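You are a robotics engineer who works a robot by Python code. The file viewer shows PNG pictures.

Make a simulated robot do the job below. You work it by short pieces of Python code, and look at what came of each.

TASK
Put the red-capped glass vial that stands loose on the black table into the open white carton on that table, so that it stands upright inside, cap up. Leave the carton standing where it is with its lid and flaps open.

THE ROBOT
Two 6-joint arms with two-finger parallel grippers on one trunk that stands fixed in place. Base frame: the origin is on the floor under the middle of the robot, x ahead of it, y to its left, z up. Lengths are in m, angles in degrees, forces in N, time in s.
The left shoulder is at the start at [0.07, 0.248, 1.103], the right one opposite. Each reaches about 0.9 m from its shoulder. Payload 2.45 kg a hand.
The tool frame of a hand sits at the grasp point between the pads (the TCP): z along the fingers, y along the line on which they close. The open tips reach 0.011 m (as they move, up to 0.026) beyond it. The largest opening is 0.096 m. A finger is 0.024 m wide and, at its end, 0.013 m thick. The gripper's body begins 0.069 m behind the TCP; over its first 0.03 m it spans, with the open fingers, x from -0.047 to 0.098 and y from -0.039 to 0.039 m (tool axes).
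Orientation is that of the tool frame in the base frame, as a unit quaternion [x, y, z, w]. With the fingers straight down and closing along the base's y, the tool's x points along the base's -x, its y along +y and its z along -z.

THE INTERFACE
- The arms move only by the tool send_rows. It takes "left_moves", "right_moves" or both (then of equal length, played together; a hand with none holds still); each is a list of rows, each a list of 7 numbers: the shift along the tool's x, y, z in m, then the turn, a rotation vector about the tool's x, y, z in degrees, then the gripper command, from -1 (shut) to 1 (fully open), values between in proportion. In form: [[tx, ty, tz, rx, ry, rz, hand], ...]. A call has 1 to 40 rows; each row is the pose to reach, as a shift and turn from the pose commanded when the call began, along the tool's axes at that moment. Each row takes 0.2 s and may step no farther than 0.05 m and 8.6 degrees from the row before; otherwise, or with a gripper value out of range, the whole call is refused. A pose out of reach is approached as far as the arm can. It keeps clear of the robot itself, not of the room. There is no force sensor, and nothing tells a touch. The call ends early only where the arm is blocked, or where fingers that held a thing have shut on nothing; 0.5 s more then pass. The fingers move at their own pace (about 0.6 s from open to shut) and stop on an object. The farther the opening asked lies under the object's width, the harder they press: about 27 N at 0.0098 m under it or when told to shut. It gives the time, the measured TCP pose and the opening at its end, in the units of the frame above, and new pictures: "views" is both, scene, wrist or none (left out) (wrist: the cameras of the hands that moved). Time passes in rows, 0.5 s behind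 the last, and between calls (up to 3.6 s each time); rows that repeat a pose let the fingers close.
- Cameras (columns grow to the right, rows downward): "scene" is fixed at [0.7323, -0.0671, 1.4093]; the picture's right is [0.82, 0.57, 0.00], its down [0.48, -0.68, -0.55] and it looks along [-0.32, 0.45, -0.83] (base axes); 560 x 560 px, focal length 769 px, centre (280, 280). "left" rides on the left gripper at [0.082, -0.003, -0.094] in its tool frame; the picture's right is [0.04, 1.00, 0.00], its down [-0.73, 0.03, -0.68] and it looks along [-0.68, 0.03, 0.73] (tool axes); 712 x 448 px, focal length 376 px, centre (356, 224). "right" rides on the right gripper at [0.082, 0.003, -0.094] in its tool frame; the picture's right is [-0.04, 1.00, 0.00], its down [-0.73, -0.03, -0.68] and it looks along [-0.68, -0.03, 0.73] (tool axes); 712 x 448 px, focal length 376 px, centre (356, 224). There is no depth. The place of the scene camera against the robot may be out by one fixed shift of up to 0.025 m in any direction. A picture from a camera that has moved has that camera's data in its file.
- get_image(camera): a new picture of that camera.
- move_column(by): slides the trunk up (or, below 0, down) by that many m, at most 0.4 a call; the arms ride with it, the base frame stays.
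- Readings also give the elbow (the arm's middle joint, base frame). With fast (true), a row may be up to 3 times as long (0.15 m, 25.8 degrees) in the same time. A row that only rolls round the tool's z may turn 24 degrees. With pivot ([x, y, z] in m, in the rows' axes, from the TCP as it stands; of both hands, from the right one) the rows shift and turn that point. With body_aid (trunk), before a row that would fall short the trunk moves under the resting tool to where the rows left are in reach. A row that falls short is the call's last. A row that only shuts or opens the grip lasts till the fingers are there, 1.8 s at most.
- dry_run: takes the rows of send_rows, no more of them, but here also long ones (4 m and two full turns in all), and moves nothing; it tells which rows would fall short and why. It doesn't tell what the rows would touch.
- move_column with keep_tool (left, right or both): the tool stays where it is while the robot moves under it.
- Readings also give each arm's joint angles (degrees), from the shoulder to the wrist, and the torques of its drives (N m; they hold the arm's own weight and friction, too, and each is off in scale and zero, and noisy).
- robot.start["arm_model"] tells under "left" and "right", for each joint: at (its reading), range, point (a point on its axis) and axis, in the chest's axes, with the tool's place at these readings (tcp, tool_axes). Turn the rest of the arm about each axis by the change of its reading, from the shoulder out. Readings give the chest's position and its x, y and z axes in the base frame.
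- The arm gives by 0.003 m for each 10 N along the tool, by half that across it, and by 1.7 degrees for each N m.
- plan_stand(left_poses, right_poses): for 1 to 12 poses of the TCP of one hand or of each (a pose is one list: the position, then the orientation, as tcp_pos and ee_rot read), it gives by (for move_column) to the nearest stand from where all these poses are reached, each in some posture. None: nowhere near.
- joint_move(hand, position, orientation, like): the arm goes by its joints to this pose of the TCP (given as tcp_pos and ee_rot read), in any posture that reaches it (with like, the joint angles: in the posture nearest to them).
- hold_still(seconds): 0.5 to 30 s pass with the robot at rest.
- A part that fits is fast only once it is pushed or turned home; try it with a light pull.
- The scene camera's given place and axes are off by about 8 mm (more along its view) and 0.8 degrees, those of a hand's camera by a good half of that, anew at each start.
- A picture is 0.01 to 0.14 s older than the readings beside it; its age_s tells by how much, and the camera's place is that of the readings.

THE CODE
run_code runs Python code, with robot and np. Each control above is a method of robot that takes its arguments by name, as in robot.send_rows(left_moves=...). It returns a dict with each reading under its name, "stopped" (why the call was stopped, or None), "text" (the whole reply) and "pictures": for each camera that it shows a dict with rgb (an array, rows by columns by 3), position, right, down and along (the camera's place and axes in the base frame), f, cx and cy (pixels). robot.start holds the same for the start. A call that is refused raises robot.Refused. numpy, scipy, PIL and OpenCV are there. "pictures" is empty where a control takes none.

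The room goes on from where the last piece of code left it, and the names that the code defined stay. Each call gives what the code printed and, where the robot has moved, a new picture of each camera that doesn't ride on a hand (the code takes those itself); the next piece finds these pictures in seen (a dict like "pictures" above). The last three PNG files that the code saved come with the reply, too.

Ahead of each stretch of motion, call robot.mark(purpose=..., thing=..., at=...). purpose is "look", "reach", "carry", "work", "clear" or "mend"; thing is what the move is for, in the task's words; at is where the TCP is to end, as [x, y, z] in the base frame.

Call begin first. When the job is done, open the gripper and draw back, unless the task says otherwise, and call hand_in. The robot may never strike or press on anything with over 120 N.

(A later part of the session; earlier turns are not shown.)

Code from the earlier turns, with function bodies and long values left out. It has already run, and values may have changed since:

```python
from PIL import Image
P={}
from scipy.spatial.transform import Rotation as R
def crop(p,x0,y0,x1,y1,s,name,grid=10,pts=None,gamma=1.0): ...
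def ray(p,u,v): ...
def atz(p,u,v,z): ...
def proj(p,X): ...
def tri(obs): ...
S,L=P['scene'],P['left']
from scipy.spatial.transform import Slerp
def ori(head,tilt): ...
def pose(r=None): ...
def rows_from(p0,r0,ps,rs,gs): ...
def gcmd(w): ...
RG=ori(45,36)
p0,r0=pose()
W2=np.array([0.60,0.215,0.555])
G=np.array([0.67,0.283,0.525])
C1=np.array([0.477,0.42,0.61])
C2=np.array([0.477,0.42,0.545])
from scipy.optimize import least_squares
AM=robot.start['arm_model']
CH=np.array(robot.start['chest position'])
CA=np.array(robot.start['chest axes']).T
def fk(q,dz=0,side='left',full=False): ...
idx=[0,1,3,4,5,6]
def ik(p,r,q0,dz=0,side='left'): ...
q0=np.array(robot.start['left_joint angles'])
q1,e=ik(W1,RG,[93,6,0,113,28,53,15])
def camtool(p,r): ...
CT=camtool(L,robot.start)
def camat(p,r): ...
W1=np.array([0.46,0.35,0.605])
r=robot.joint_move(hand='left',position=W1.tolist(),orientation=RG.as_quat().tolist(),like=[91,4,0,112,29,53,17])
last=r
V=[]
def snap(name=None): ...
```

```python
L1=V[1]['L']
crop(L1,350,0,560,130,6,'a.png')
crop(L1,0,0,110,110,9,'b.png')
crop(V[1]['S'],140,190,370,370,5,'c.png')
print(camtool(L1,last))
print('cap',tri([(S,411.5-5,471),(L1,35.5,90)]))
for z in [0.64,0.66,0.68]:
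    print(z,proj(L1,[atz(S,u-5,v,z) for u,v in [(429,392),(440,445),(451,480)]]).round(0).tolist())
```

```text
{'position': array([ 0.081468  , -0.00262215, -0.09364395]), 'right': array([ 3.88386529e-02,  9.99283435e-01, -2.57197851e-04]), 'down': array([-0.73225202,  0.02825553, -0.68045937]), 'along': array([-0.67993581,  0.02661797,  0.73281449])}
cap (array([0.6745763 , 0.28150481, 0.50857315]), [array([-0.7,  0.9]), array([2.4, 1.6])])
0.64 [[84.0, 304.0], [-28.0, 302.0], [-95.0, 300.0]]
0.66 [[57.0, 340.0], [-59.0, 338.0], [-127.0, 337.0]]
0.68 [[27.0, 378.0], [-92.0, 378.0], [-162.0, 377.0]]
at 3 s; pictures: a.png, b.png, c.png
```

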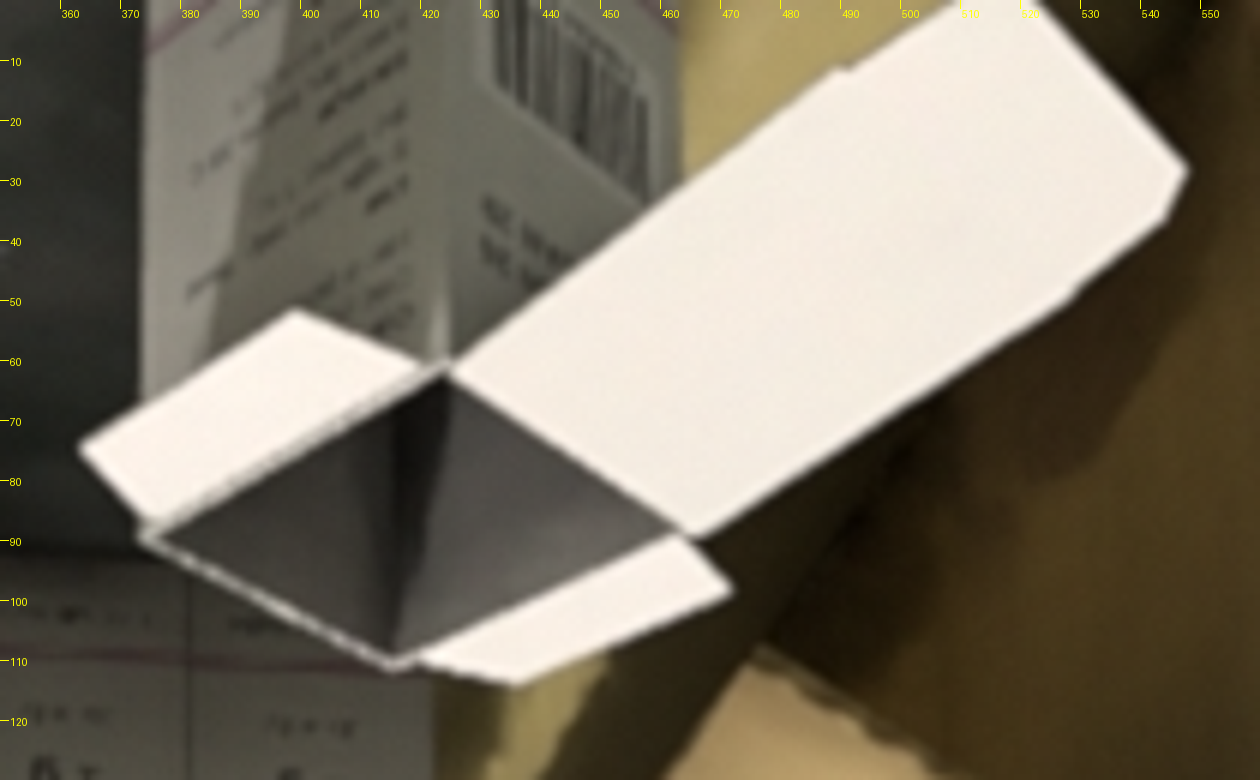

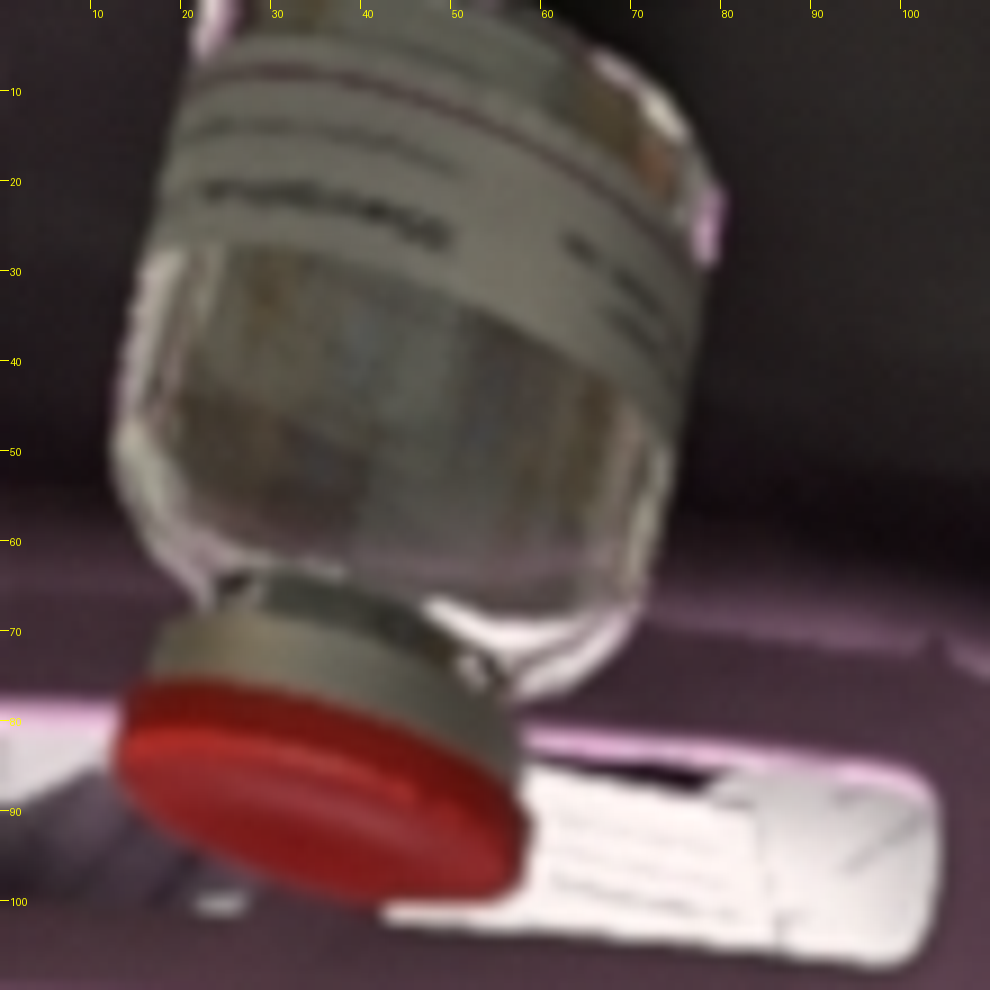

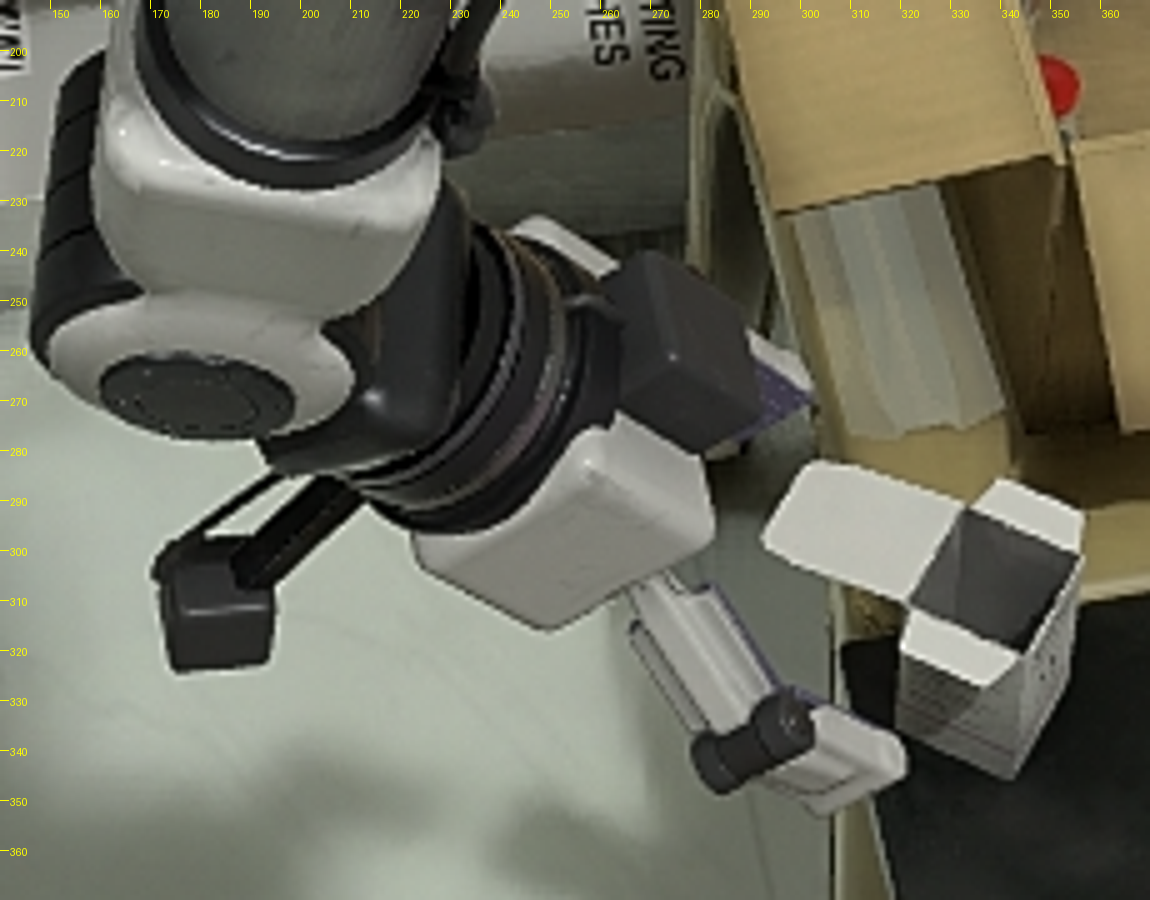

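```python
H=np.array([1,1,0])/np.sqrt(2);LAT=np.array([-1,1,0])/np.sqrt(2);UP=np.array([0,0,1.])
cmd_p,cmd_r=W1.copy(),RG
def bez(cps,s):
    c=[np.array(x,float) for x in cps]
    while len(c)>1: c=[a+(b-a)*s for a,b in zip(c,c[1:])]
    return c[0]
def ease(n): 
    t=np.arange(1,n+1)/n; return 0.7*(3*t**2-2*t**3)+0.3*t
def go(ps,rs,gs):
    global cmd_p,cmd_r,last
    r=robot.send_rows(left_moves=rows_from(cmd_p,cmd_r,ps,rs,gs))
    cmd_p,cmd_r=np.array(ps[-1]),rs[-1];last=r
    p,rr=pose(r)
    print('stopped',r['stopped'],'t',r['time'],'pos',p,'cmd',cmd_p.round(4),'rot err',(rr*cmd_r.inv()).as_rotvec(degrees=True).round(2),'w',r['left_width'],r['left_joint angles'],r['left_joint torques'],r['chest position'])
    return r
vial=np.array([0.6746,0.2815,0.5086])
PG=vial-0.055*H;PG[2]=0.542
ss=ease(8)
ps=[bez([cmd_p,PG-0.04*H+0.02*UP+0.02*LAT,PG],s) for s in ss]
gs=[1+(gcmd(0.045)-1)*min(1,(i+1)/5) for i in range(8)]
print(robot.dry_run(left_moves=rows_from(cmd_p,cmd_r,ps,[RG]*8,gs))['text'])
r=go(ps,[RG]*8,gs)
d=snap()
```

```text
every row is in reach
stopped None t 5.8 pos [0.6347 0.2432 0.5412] cmd [0.6357 0.2426 0.542 ] rot err [-0.03  0.18  0.14] w 0.0452 [78.6, -9.5, 0.0, 61.3, 79.9, 30.8, -30.6] [19.51, -0.45, -0.62, -4.59, -0.26, 0.53, 0.17] [0.0043, -0.0001, 1.1018]
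2 {'position': array([0.5512, 0.1548, 0.5693]), 'right': array([-0.7302,  0.6827, -0.024 ]), 'down': array([0.1182, 0.1609, 0.9798]), 'along': array([ 0.6729,  0.7127, -0.1982]), 'f': 375.7, 'cx': 356.0, 'cy': 224.0, 'age_s': 0.071}
at 6 s; pictures: scene, left.png
```

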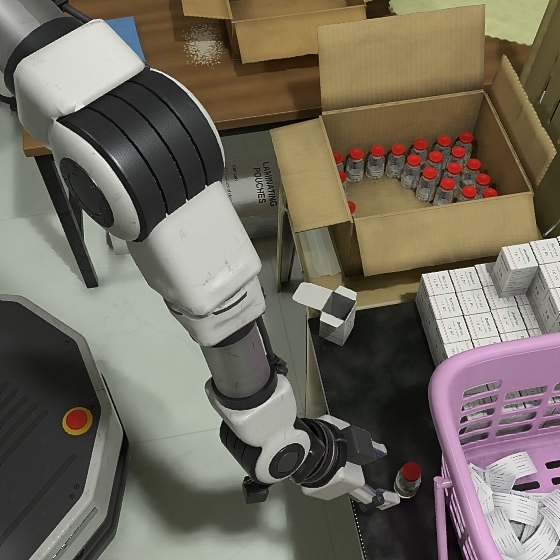

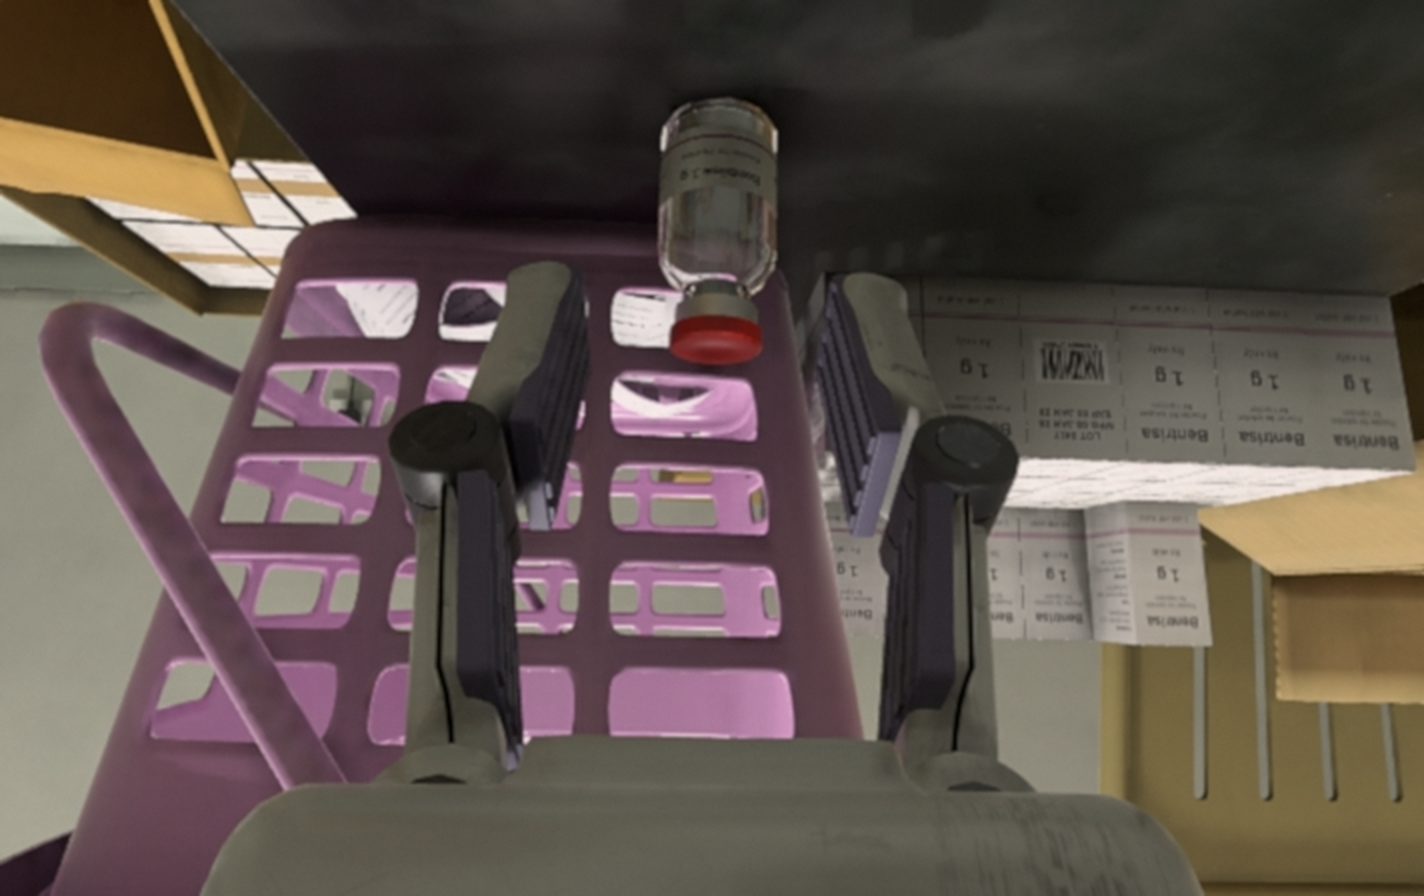

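```python
L2=V[2]['L']
crop(L2,240,35,470,280,5,'a.png',gamma=0.7)
crop(L2,440,120,712,340,5,'b.png',gamma=0.8)
crop(L1,160,70,440,275,5,'c.png',gamma=0.8)
```

```text
at 6 s; pictures: a.png, b.png, c.png
```

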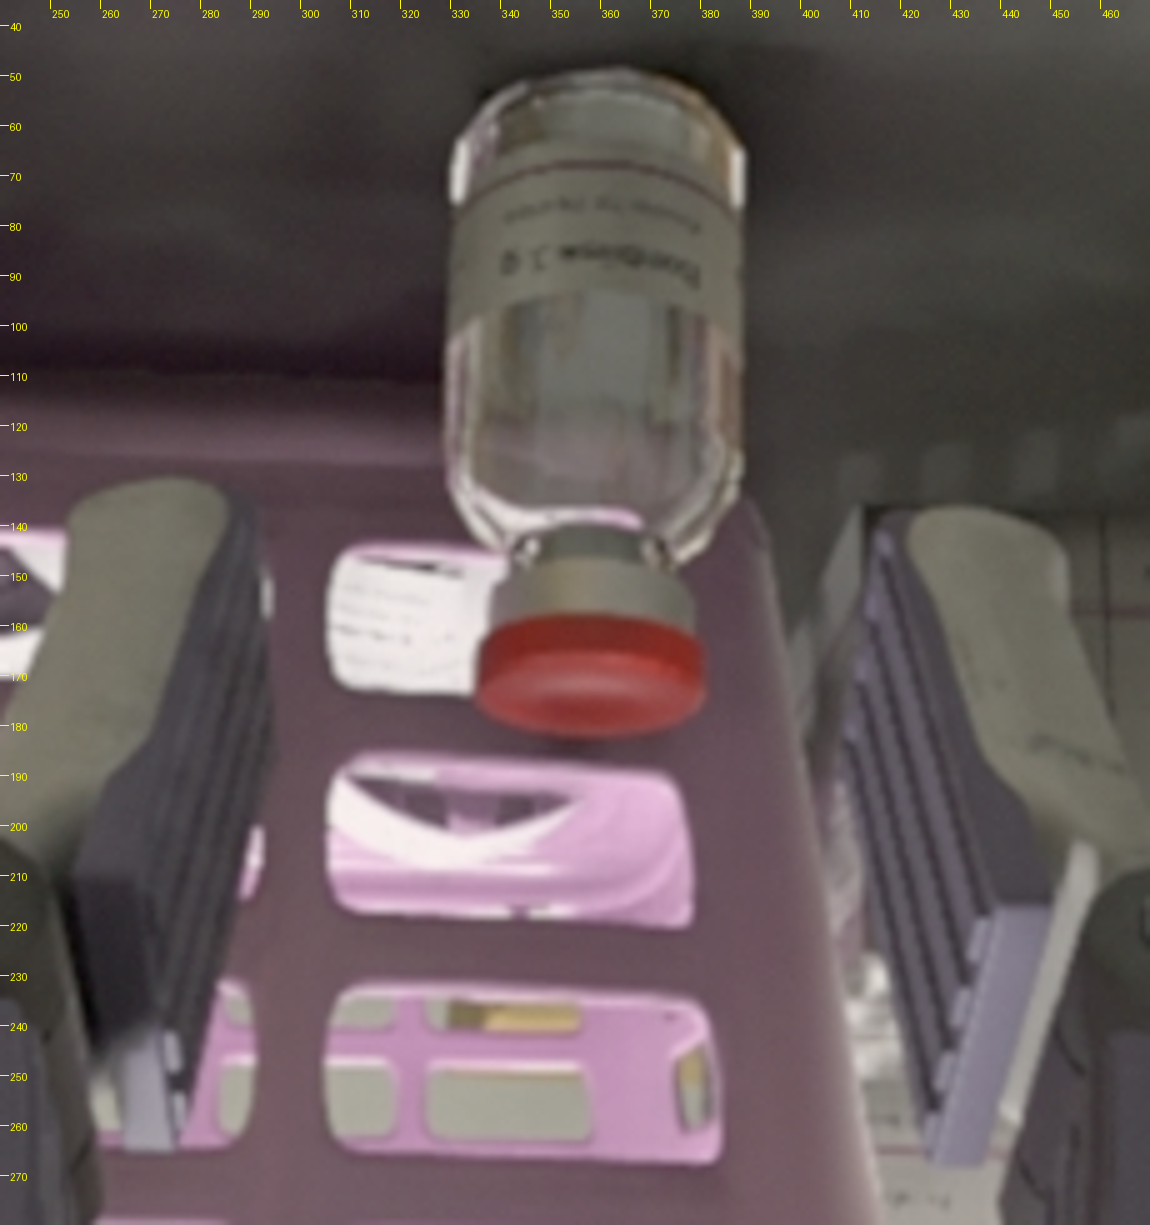

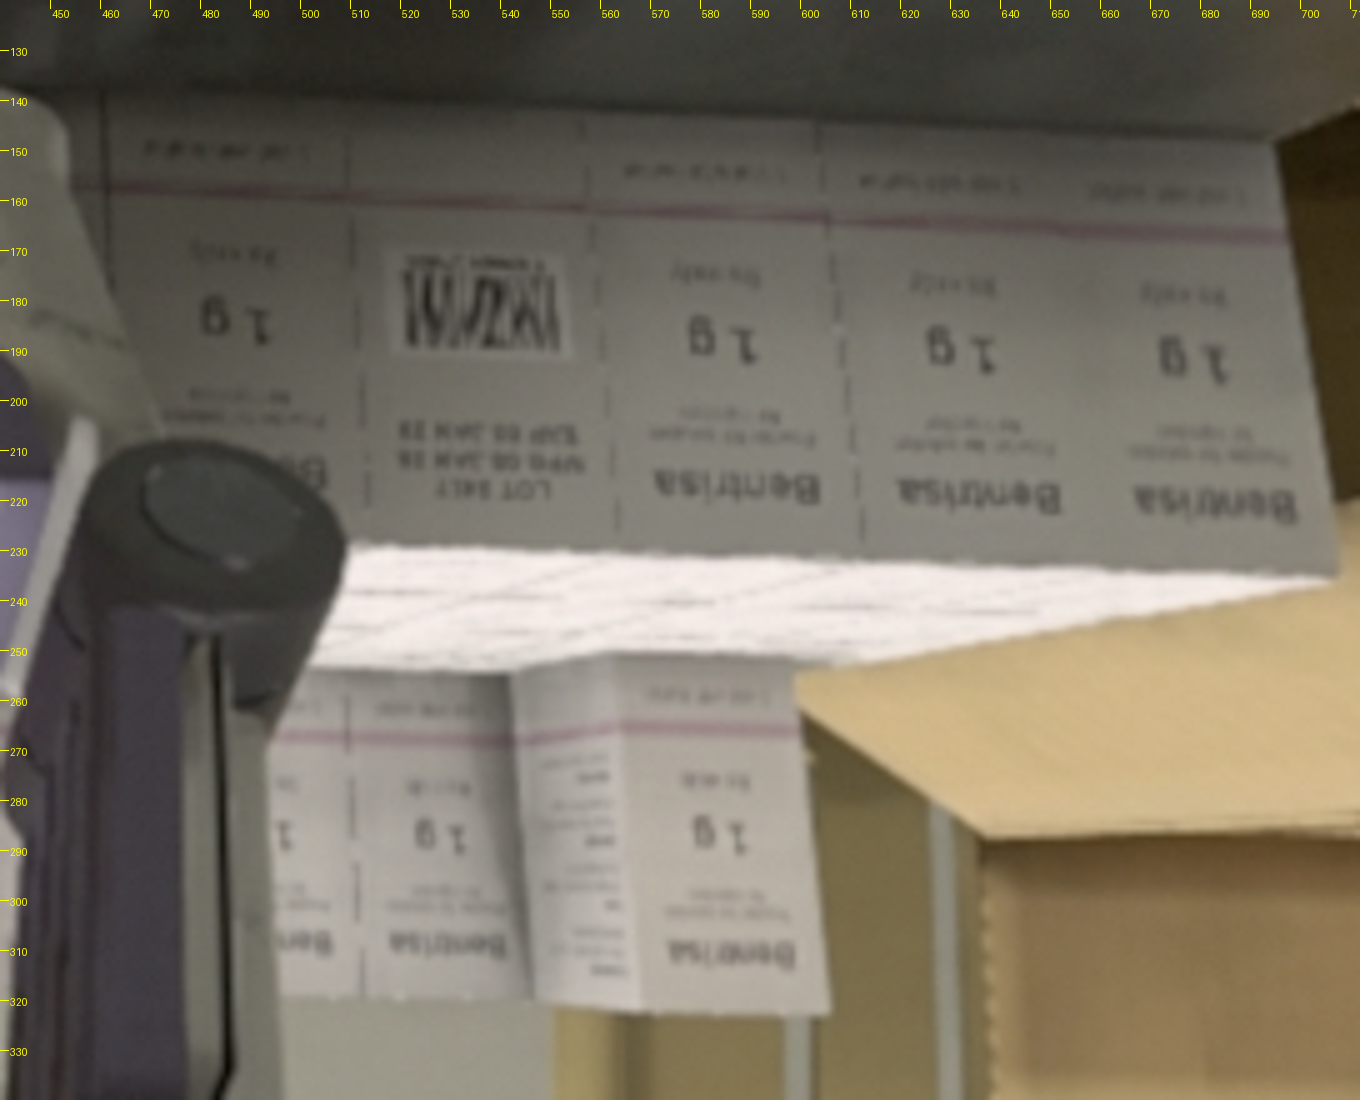

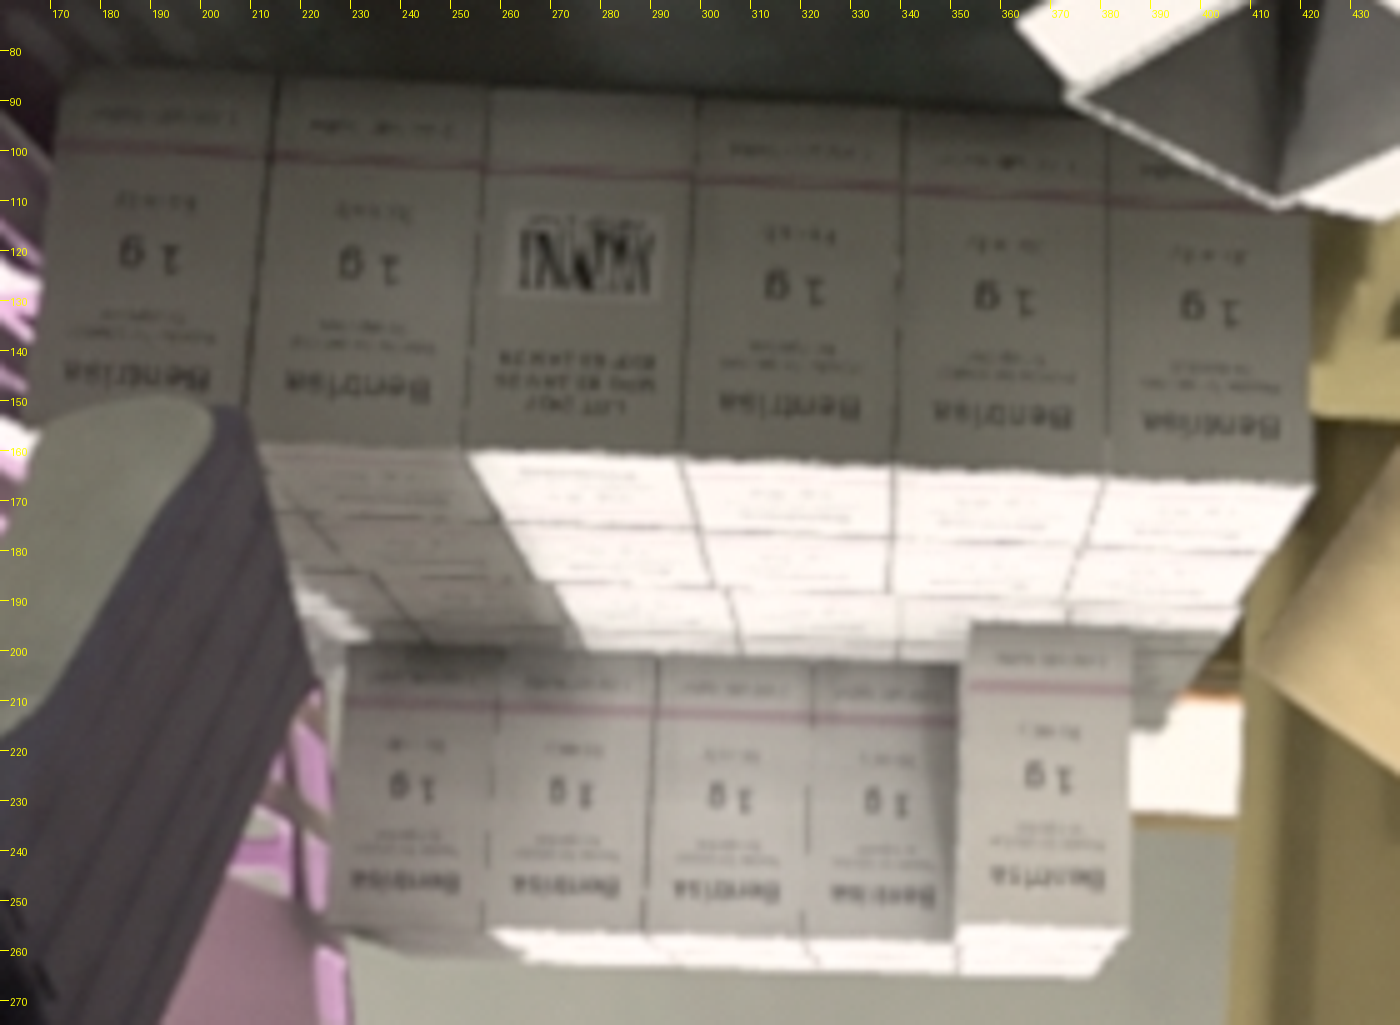

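```python
crop(L,200,125,460,355,5,'a.png')
crop(S,400,225,560,375,7,'b.png')
crop(V[2]['S'],320,410,450,530,9,'c.png',gamma=0.8)
```

```text
at 6 s; pictures: a.png, b.png, c.png
```

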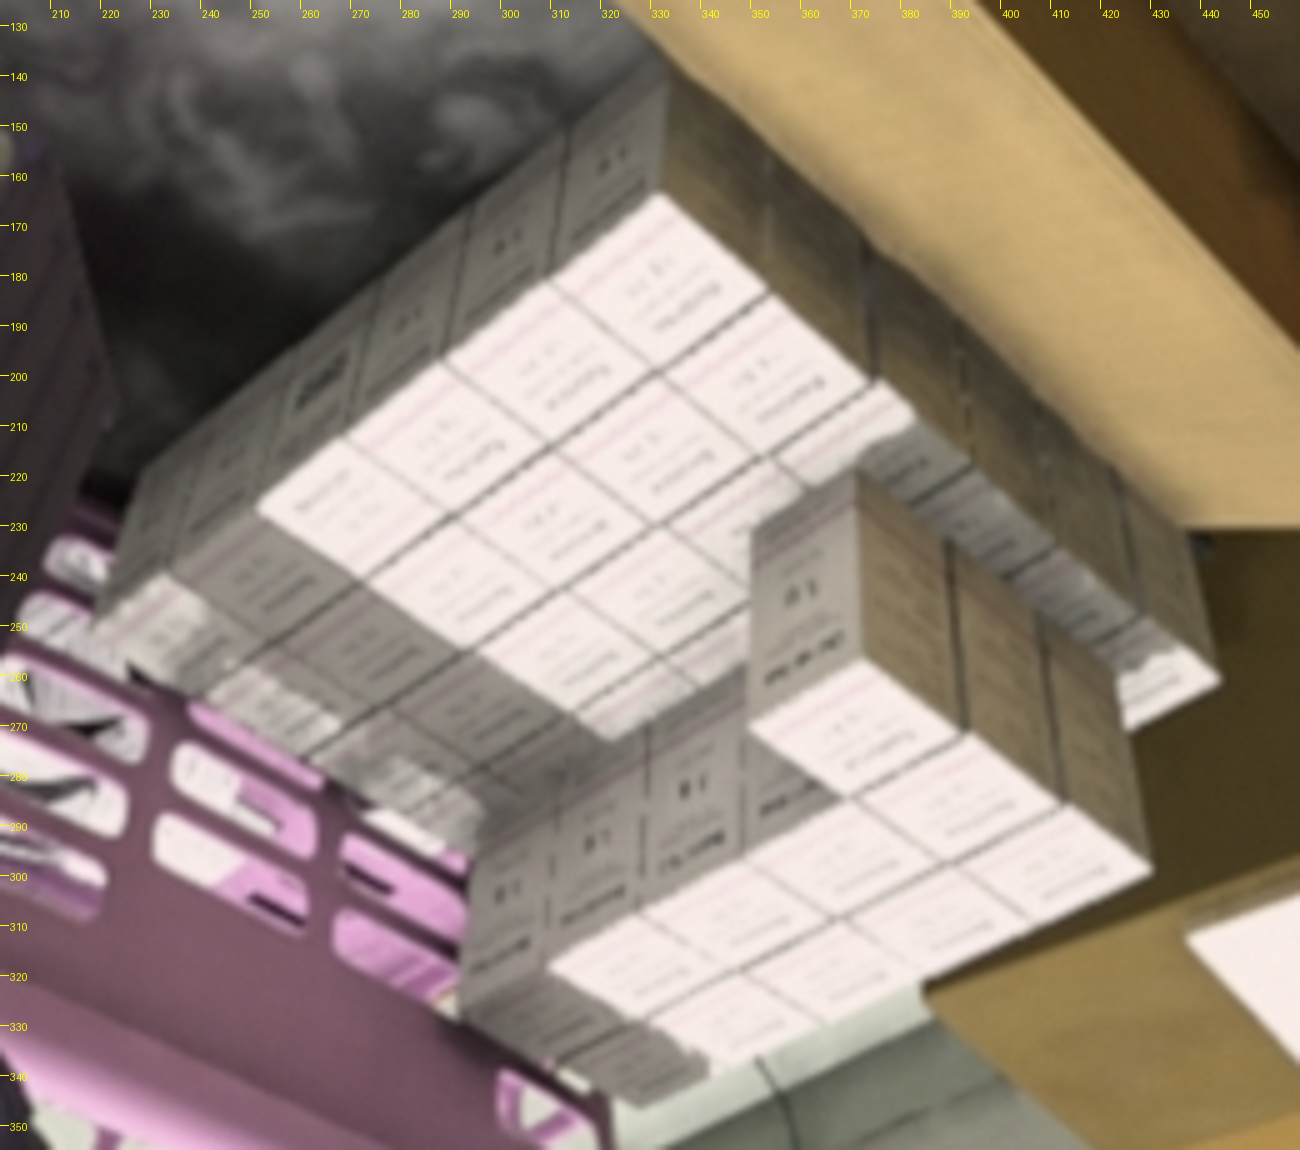

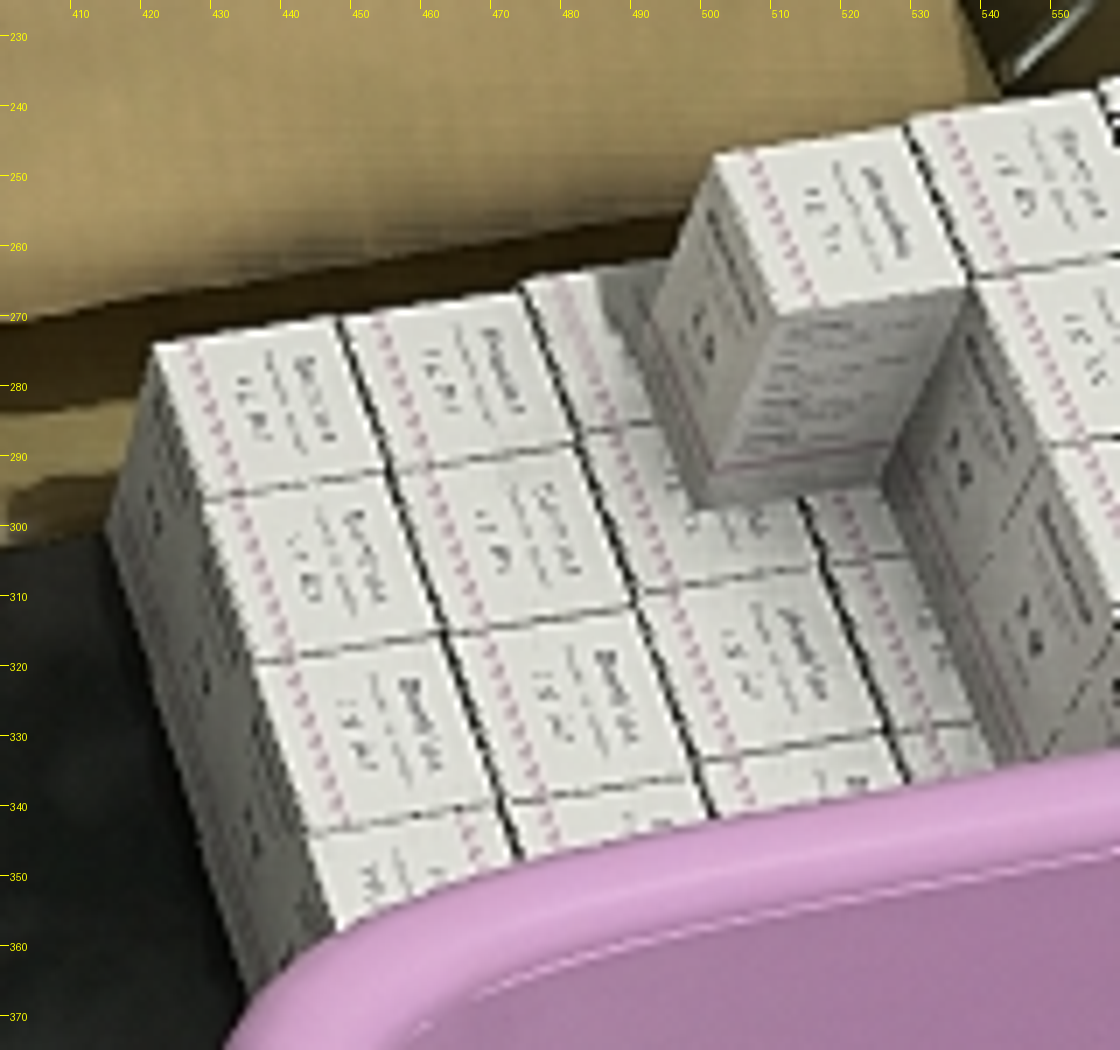

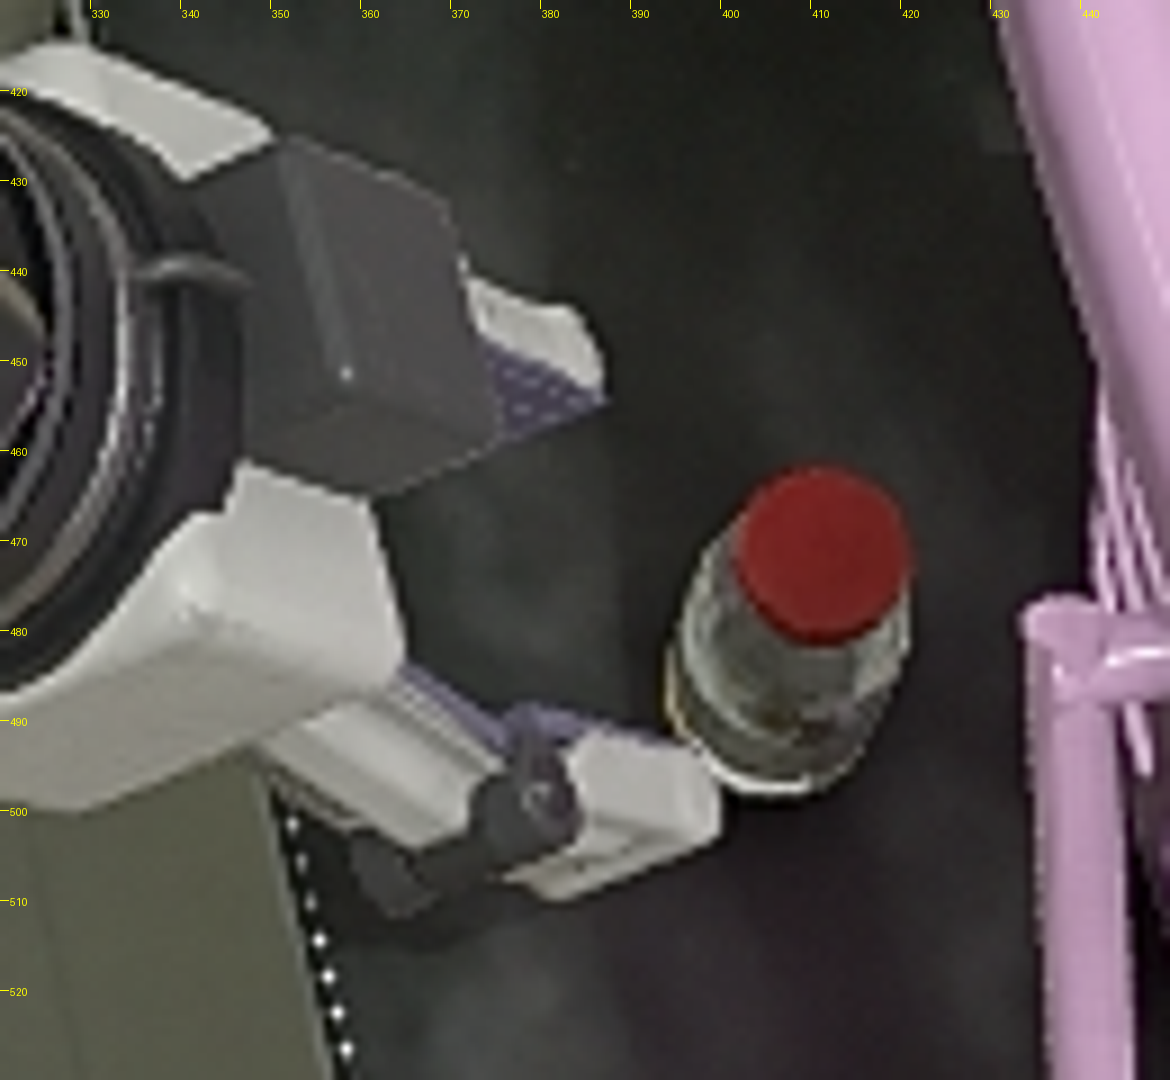

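```python
OBS={
'A':{'S':(333.3,291.2),0:(237.7,86),1:(464,89)},
'B':{'S':(321.5,310.5),0:(202,88.3),1:(424,61.3)},
'C':{'S':(344.5,321),0:(213.5,120.5),1:(374.3,89.6)},
'D':{'S':(356.3,301.3),0:(246.5,118.7),1:(415.5,111)},
'flapA':{'S':(339.5,285.3),0:(252.7,87.6),1:(472.3,98.5)},
'flapD':{'S':(357,293),0:(258.7,112.5),1:(436.3,114.2)},
'flapB':{'S':(319.8,319.8),0:(190,92.2),1:(399.3,51.3)},
'flapC':{'S':(337,327.5),0:(199.3,116.7),1:(362.8,74.7)},
'st0':{'S':(421.8,274),0:(332,163.5),1:(422.8,167),2:(707.5,235.4)},
'st1':{'S':(428.7,296.3),0:(309.8,180.6),1:(381,165)},
'st2':{'S':(436,319.6),0:(288.5,196.8),1:(339,163),2:(612.7,232.2)},
'st3':{'S':(443.5,343.8),0:(268.8,212),1:(296.2,161.2),2:(563.8,230.5)},
'up0':{'S':(501.8,247.2),0:(372.6,256.7),1:(385.7,256),2:(606.2,322.8)},
'up1':{'S':(511,269.8),0:(349.8,270),1:(351.4,254.8),2:(568.2,322.2)},
'up1b':{'S':(499.5,298),0:(350.4,231),1:(354.2,194.2),2:(563,250.2)},
'up2':{0:(430.6,299),1:(379,265.3)},
'stb':{0:(444.4,261),1:(392.8,216.3)},
'g1':{1:(231,123),2:(483,183.4)},'g2':{1:(315.4,127.5),2:(580.4,187.4)},'g3':{1:(398.6,131.6),2:(674.4,191.4)},'g4':{1:(334.4,230),2:(525.2,286.8)},
'bf':{0:(485,230.5),1:(410,203),2:(598,257)},
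'cap':{'S':(411.6,470.9),1:(35,90.6),2:(358,173.4)},
'tc':{'S':(308,319),0:(231.5,30.5)},
}
OBS.pop('bf')
# pad corners: (view, cam, sx, sy, u, v)
PAD=[(1,'L',1,-1,209.5,152),(1,'L',-1,-1,223,206),(1,'L',1,1,495,163.5),(1,'L',-1,1,477.5,213),
(2,'L',1,-1,290.5,135.5),(2,'L',-1,-1,294.5,180),(2,'L',1,1,415,140),(2,'L',-1,1,408,183),
(0,'S',-1,1,371.5,63),(0,'S',1,1,354.7,56),(1,'S',-1,1,303,269.5),(2,'S',-1,1,387.5,454.6),(2,'S',-1,-1,396,492.8)]
def M(p): 
    return R.from_matrix(np.array([p['right'],p['down'],p['along']]).T)
def mk(pos,Rc,f,cx,cy):
    m=Rc.as_matrix();return dict(position=pos,right=m[:,0],down=m[:,1],along=m[:,2],f=f,cx=cx,cy=cy)
cts=[camtool(v['L'],v['r']) for v in V]
for c in cts: print(c['position'].round(4),M(c).as_rotvec(degrees=True).round(2))
CTp=np.mean([c['position'] for c in cts],0);CTr=R.concatenate([M(c) for c in cts]).mean()
def toolmeas(v):
    p1,r1=pose(v['r']);r2=M(v['L'])*CTr.inv();p2=v['L']['position']-r2.apply(CTp)
    return (p1+p2)/2,R.concatenate([r1,r2]).mean()
def solve(verbose=True):
    global SOL
    names=list(OBS);n=len(V);TM=[toolmeas(v) for v in V]
    def unpack(x):
        sc=mk(S['position']+x[0:3],R.from_rotvec(x[3:6])*M(S),769.3,280,280)
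        cp=CTp+x[6:9];cr=R.from_rotvec(x[9:12])*CTr
        T=[(TM[i][0]+x[16+6*i:19+6*i],R.from_rotvec(x[19+6*i:22+6*i])*TM[i][1]) for i in range(n)]
        cams={i:mk(T[i][0]+T[i][1].apply(cp),T[i][1]*cr,375.7,356,224) for i in range(n)};cams['S']=sc
        return cams,T,dict(zip(names,x[16+6*n:].reshape(-1,3))),cp,cr
    def f(x,show=False):
        cams,T,pts,cp,cr=unpack(x);res=[x[0:3]/0.015,x[3:6]/0.01,x[6:9]/0.003,x[9:12]/0.006,[(x[12]-0.011)/0.002,(x[13]-0.011)/0.001,(x[14]-0.024)/0.005,(x[15]-0.0255)/0.002]]
        for i in range(n): res+= [x[16+6*i:19+6*i]/0.0004,x[19+6*i:22+6*i]/0.0015]
        for k in names:
            es=[]
            for c,uv in OBS[k].items():
                e=proj(cams[c],pts[k])-uv;res.append(e/0.5);es.append(e.round(1).tolist())
            if show: print(k,pts[k].round(4),es)
        for i,c,sx,sy,u,v in PAD:
            w=V[i]['r']['left_width'];tz=x[13] if w>0.09 else x[14] if w>0.04 else x[15]
            e=proj(cams[i if c=='L' else 'S'],T[i][0]+T[i][1].apply([sx*x[12],sy*w/2,tz]))-(u,v);res.append(e/(1.5 if c=='L' else 0.7))
            if show: print('pad',i,c,sx,sy,e.round(1))
        return np.concatenate(res)
    x0=np.r_[np.zeros(12),0.011,0.011,0.024,0.0255,np.zeros(6*n),np.concatenate([tri([(S if c=='S' else V[c]['L'],*uv) for c,uv in OBS[k].items()])[0] for k in names])]
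    s=least_squares(f,x0,x_scale=0.001,loss='soft_l1',f_scale=2)
    f(s.x,verbose);x=s.x
    print('scene',x[:3].round(4),np.degrees(x[3:6]).round(2),'cam',x[6:9].round(4),np.degrees(x[9:12]).round(2),'pad',x[12:16].round(4),'cost',s.cost)
    print((x[16:16+6*n].reshape(-1,6)*[1000,1000,1000,57,57,57]).round(2))
    SOL=unpack(x);return SOL
cams,T,pts,cp,cr=solve()
ctr=np.mean([pts[k] for k in 'ABCD'],0);print('centre',ctr,[np.linalg.norm(pts[a]-pts[b]).round(4) for a,b in ['AB','BC','CD','DA']])
```

```text
[ 0.0809 -0.0021 -0.0929] [-34.14 -32.53  83.29]
[ 0.0815 -0.0026 -0.0936] [-34.02 -32.7   83.31]
[ 0.0821 -0.0031 -0.094 ] [-33.79 -32.67  83.19]
A [0.4604 0.4369 0.5218] [[0.1, -0.2], [-0.1, 0.0], [-0.0, -0.1]]
B [0.4638 0.4023 0.5216] [[0.1, -0.0], [0.1, -0.4], [-0.2, 0.1]]
C [0.4979 0.4058 0.5217] [[0.4, 0.1], [-0.3, 0.1], [0.2, -0.0]]
D [0.4942 0.4403 0.5219] [[-0.1, -0.1], [0.1, -0.1], [-0.1, 0.0]]
flapA [0.462  0.4506 0.5208] [[0.3, -0.3], [-0.2, 0.3], [0.1, -0.2]]
flapD [0.4874 0.4533 0.5209] [[-0.1, -0.6], [-0.0, 0.1], [-0.2, -0.2]]
flapB [0.4691 0.3893 0.5207] [[-0.3, -0.1], [0.2, -0.0], [-0.1, 0.0]]
flapC [0.4945 0.3921 0.5208] [[0.1, 0.1], [-0.0, -0.2], [-0.0, 0.1]]
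st0 [0.5456 0.5281 0.5214] [[0.2, 0.4], [0.3, 0.3], [-0.3, 0.0], [0.5, -0.1]]
st1 [0.5704 0.5017 0.5214] [[0.1, 0.3], [-0.1, 0.1], [0.3, 0.0]]
st2 [0.5958 0.4752 0.5214] [[0.3, 0.3], [0.0, 0.2], [-0.1, 0.2], [0.3, -0.2]]
st3 [0.621  0.4487 0.5214] [[0.4, 0.2], [0.0, -0.0], [-0.2, 0.1], [0.3, -0.1]]
up0 [0.6236 0.5768 0.5897] [[-0.1, -0.2], [-0.2, 0.1], [0.3, -0.1], [-0.3, 0.0]]
up1 [0.6489 0.5511 0.5895] [[0.1, 0.0], [-0.7, 0.5], [0.9, 0.0], [-0.1, -0.3]]
up1b [0.6487 0.552  0.5226] [[-0.5, -0.3], [-0.0, 0.0], [0.3, 0.1], [-0.5, -0.1]]
up2 [0.6992 0.6572 0.5903] [[0.1, -0.3], [-0.2, 0.2]]
stb [0.7023 0.6889 0.5172] [[0.4, -2.7], [-1.3, 0.9]]
g1 [0.6614 0.4076 0.4886] [[0.1, -0.3], [-0.1, 0.2]]
g2 [0.6105 0.4596 0.4891] [[0.1, -0.5], [-0.1, 0.4]]
g3 [0.5602 0.5131 0.489 ] [[0.1, -0.3], [-0.1, 0.3]]
g4 [0.6889 0.5618 0.5568] [[-0.0, 0.0], [0.0, -0.0]]
cap [0.6681 0.2809 0.5131] [[-0.3, -0.2], [0.2, -0.2], [-0.3, 0.1]]
tc [0.4328 0.4186 0.4477] [[-0.5, 0.0], [0.2, 0.2]]
pad 1 L 1 -1 [-0.  2.]
pad 1 L -1 -1 [-0.4 -1.3]
pad 1 L 1 1 [-0.4  0.5]
pad 1 L -1 1 [ 0.  -0.6]
pad 2 L 1 -1 [ 1.4 -1.9]
pad 2 L -1 -1 [1.4 2.2]
pad 2 L 1 1 [ 0.  -1.9]
pad 2 L -1 1 [-1.1  2.9]
pad 0 S -1 1 [-0.6  0.1]
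pad 0 S 1 1 [0.5 0.1]
pad 1 S -1 1 [-0.6  0.7]
pad 2 S -1 1 [-0.9  0.5]
pad 2 S -1 -1 [ 0.9 -0.4]
scene [-0.0082  0.0032 -0.0184] [-0.02  0.39 -0.28] cam [-0.0001 -0.0003 -0.003 ] [-0.27 -0.2  -0.24] pad [0.011  0.011  0.0263 0.0255] cost 39.50877187630955
[[ 0.06 -0.03  0.06 -0.02  0.01  0.03]
 [-0.04  0.11 -0.48  0.02  0.01 -0.01]
 [-0.02 -0.08  0.41  0.02  0.01  0.01]]
centre [0.47906502 0.42132741 0.5217548 ] [np.float64(0.0348), np.float64(0.0343), np.float64(0.0348), np.float64(0.034)]
at 6 s; pictures: none, as the robot has not moved
```

```python
OBS.pop('stb',None);OBS.pop('tc',None)
cams,T,pts,cp,cr=solve(False)
cap=pts['cap'];print(cap)
G=cap-0.0086*H;G[2]=cap[2]-0.0075+0.0285
print(G)
robot.mark(purpose='reach',thing='red-capped glass vial',at=G.tolist())
ss=ease(4)
ps=[bez([cmd_p,G+[0.0005,0,0.0004]],s) for s in ss]
r=go(ps,[RG]*4,[gcmd(0.045),gcmd(0.04),gcmd(0.036),gcmd(0.036)])
d=snap()
def circ(c,rad,n=24,ax=None):
    t=np.linspace(0,2*np.pi,n,endpoint=False);q=rad*np.c_[np.cos(t),np.sin(t),0*t]
    if ax is not None: q=R.align_vectors([ax],[[0,0,1]])[0].apply(q)
    return np.array(c)+q
def camnow(v):
    p,r=toolmeas(v);return mk(p+r.apply(cp),r*cr,375.7,356,224)
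mdl=np.r_[circ(cap,0.0111),circ(cap-[0,0,0.0045],0.0111),circ(cap-[0,0,0.0585],0.0149)]
crop(d['L'],240,0,470,200,5,'a.png',gamma=0.7,pts=proj(camnow(d),mdl))
crop(d['S'],340,400,470,520,8,'c.png',gamma=0.8,pts=proj(cams['S'],mdl))
```

```text
scene [-0.0085  0.0014 -0.0199] [ 0.12  0.38 -0.29] cam [-0.0001 -0.0004 -0.0031] [-0.34 -0.17 -0.24] pad [0.011  0.011  0.0263 0.0255] cost 25.796222768476728
[[ 0.07 -0.06  0.1  -0.02 -0.02  0.01]
 [-0.04  0.08 -0.4   0.01  0.02  0.02]
 [-0.02 -0.03  0.29  0.    0.01 -0.01]]
[0.668117   0.28105289 0.51286552]
[0.66203588 0.27497177 0.53386552]
stopped None t 7.1 pos [0.6639 0.2751 0.5347] cmd [0.6625 0.275  0.5343] rot err [-0.14  0.37  0.26] w 0.0354 [75.2, -5.7, 0.0, 51.6, 87.6, 28.4, -43.2] [19.8, -0.45, -0.61, -5.82, -0.27, 0.43, 0.1] [0.0043, 0.0, 1.1018]
3 {'position': array([0.5799, 0.1883, 0.5614]), 'right': array([-0.7326,  0.6804, -0.0184]), 'down': array([0.1231, 0.1591, 0.9795]), 'along': array([ 0.6694,  0.7153, -0.2004]), 'f': 375.7, 'cx': 356.0, 'cy': 224.0, 'age_s': 0.084}
at 7 s; pictures: scene, left.png, a.png, c.png
```

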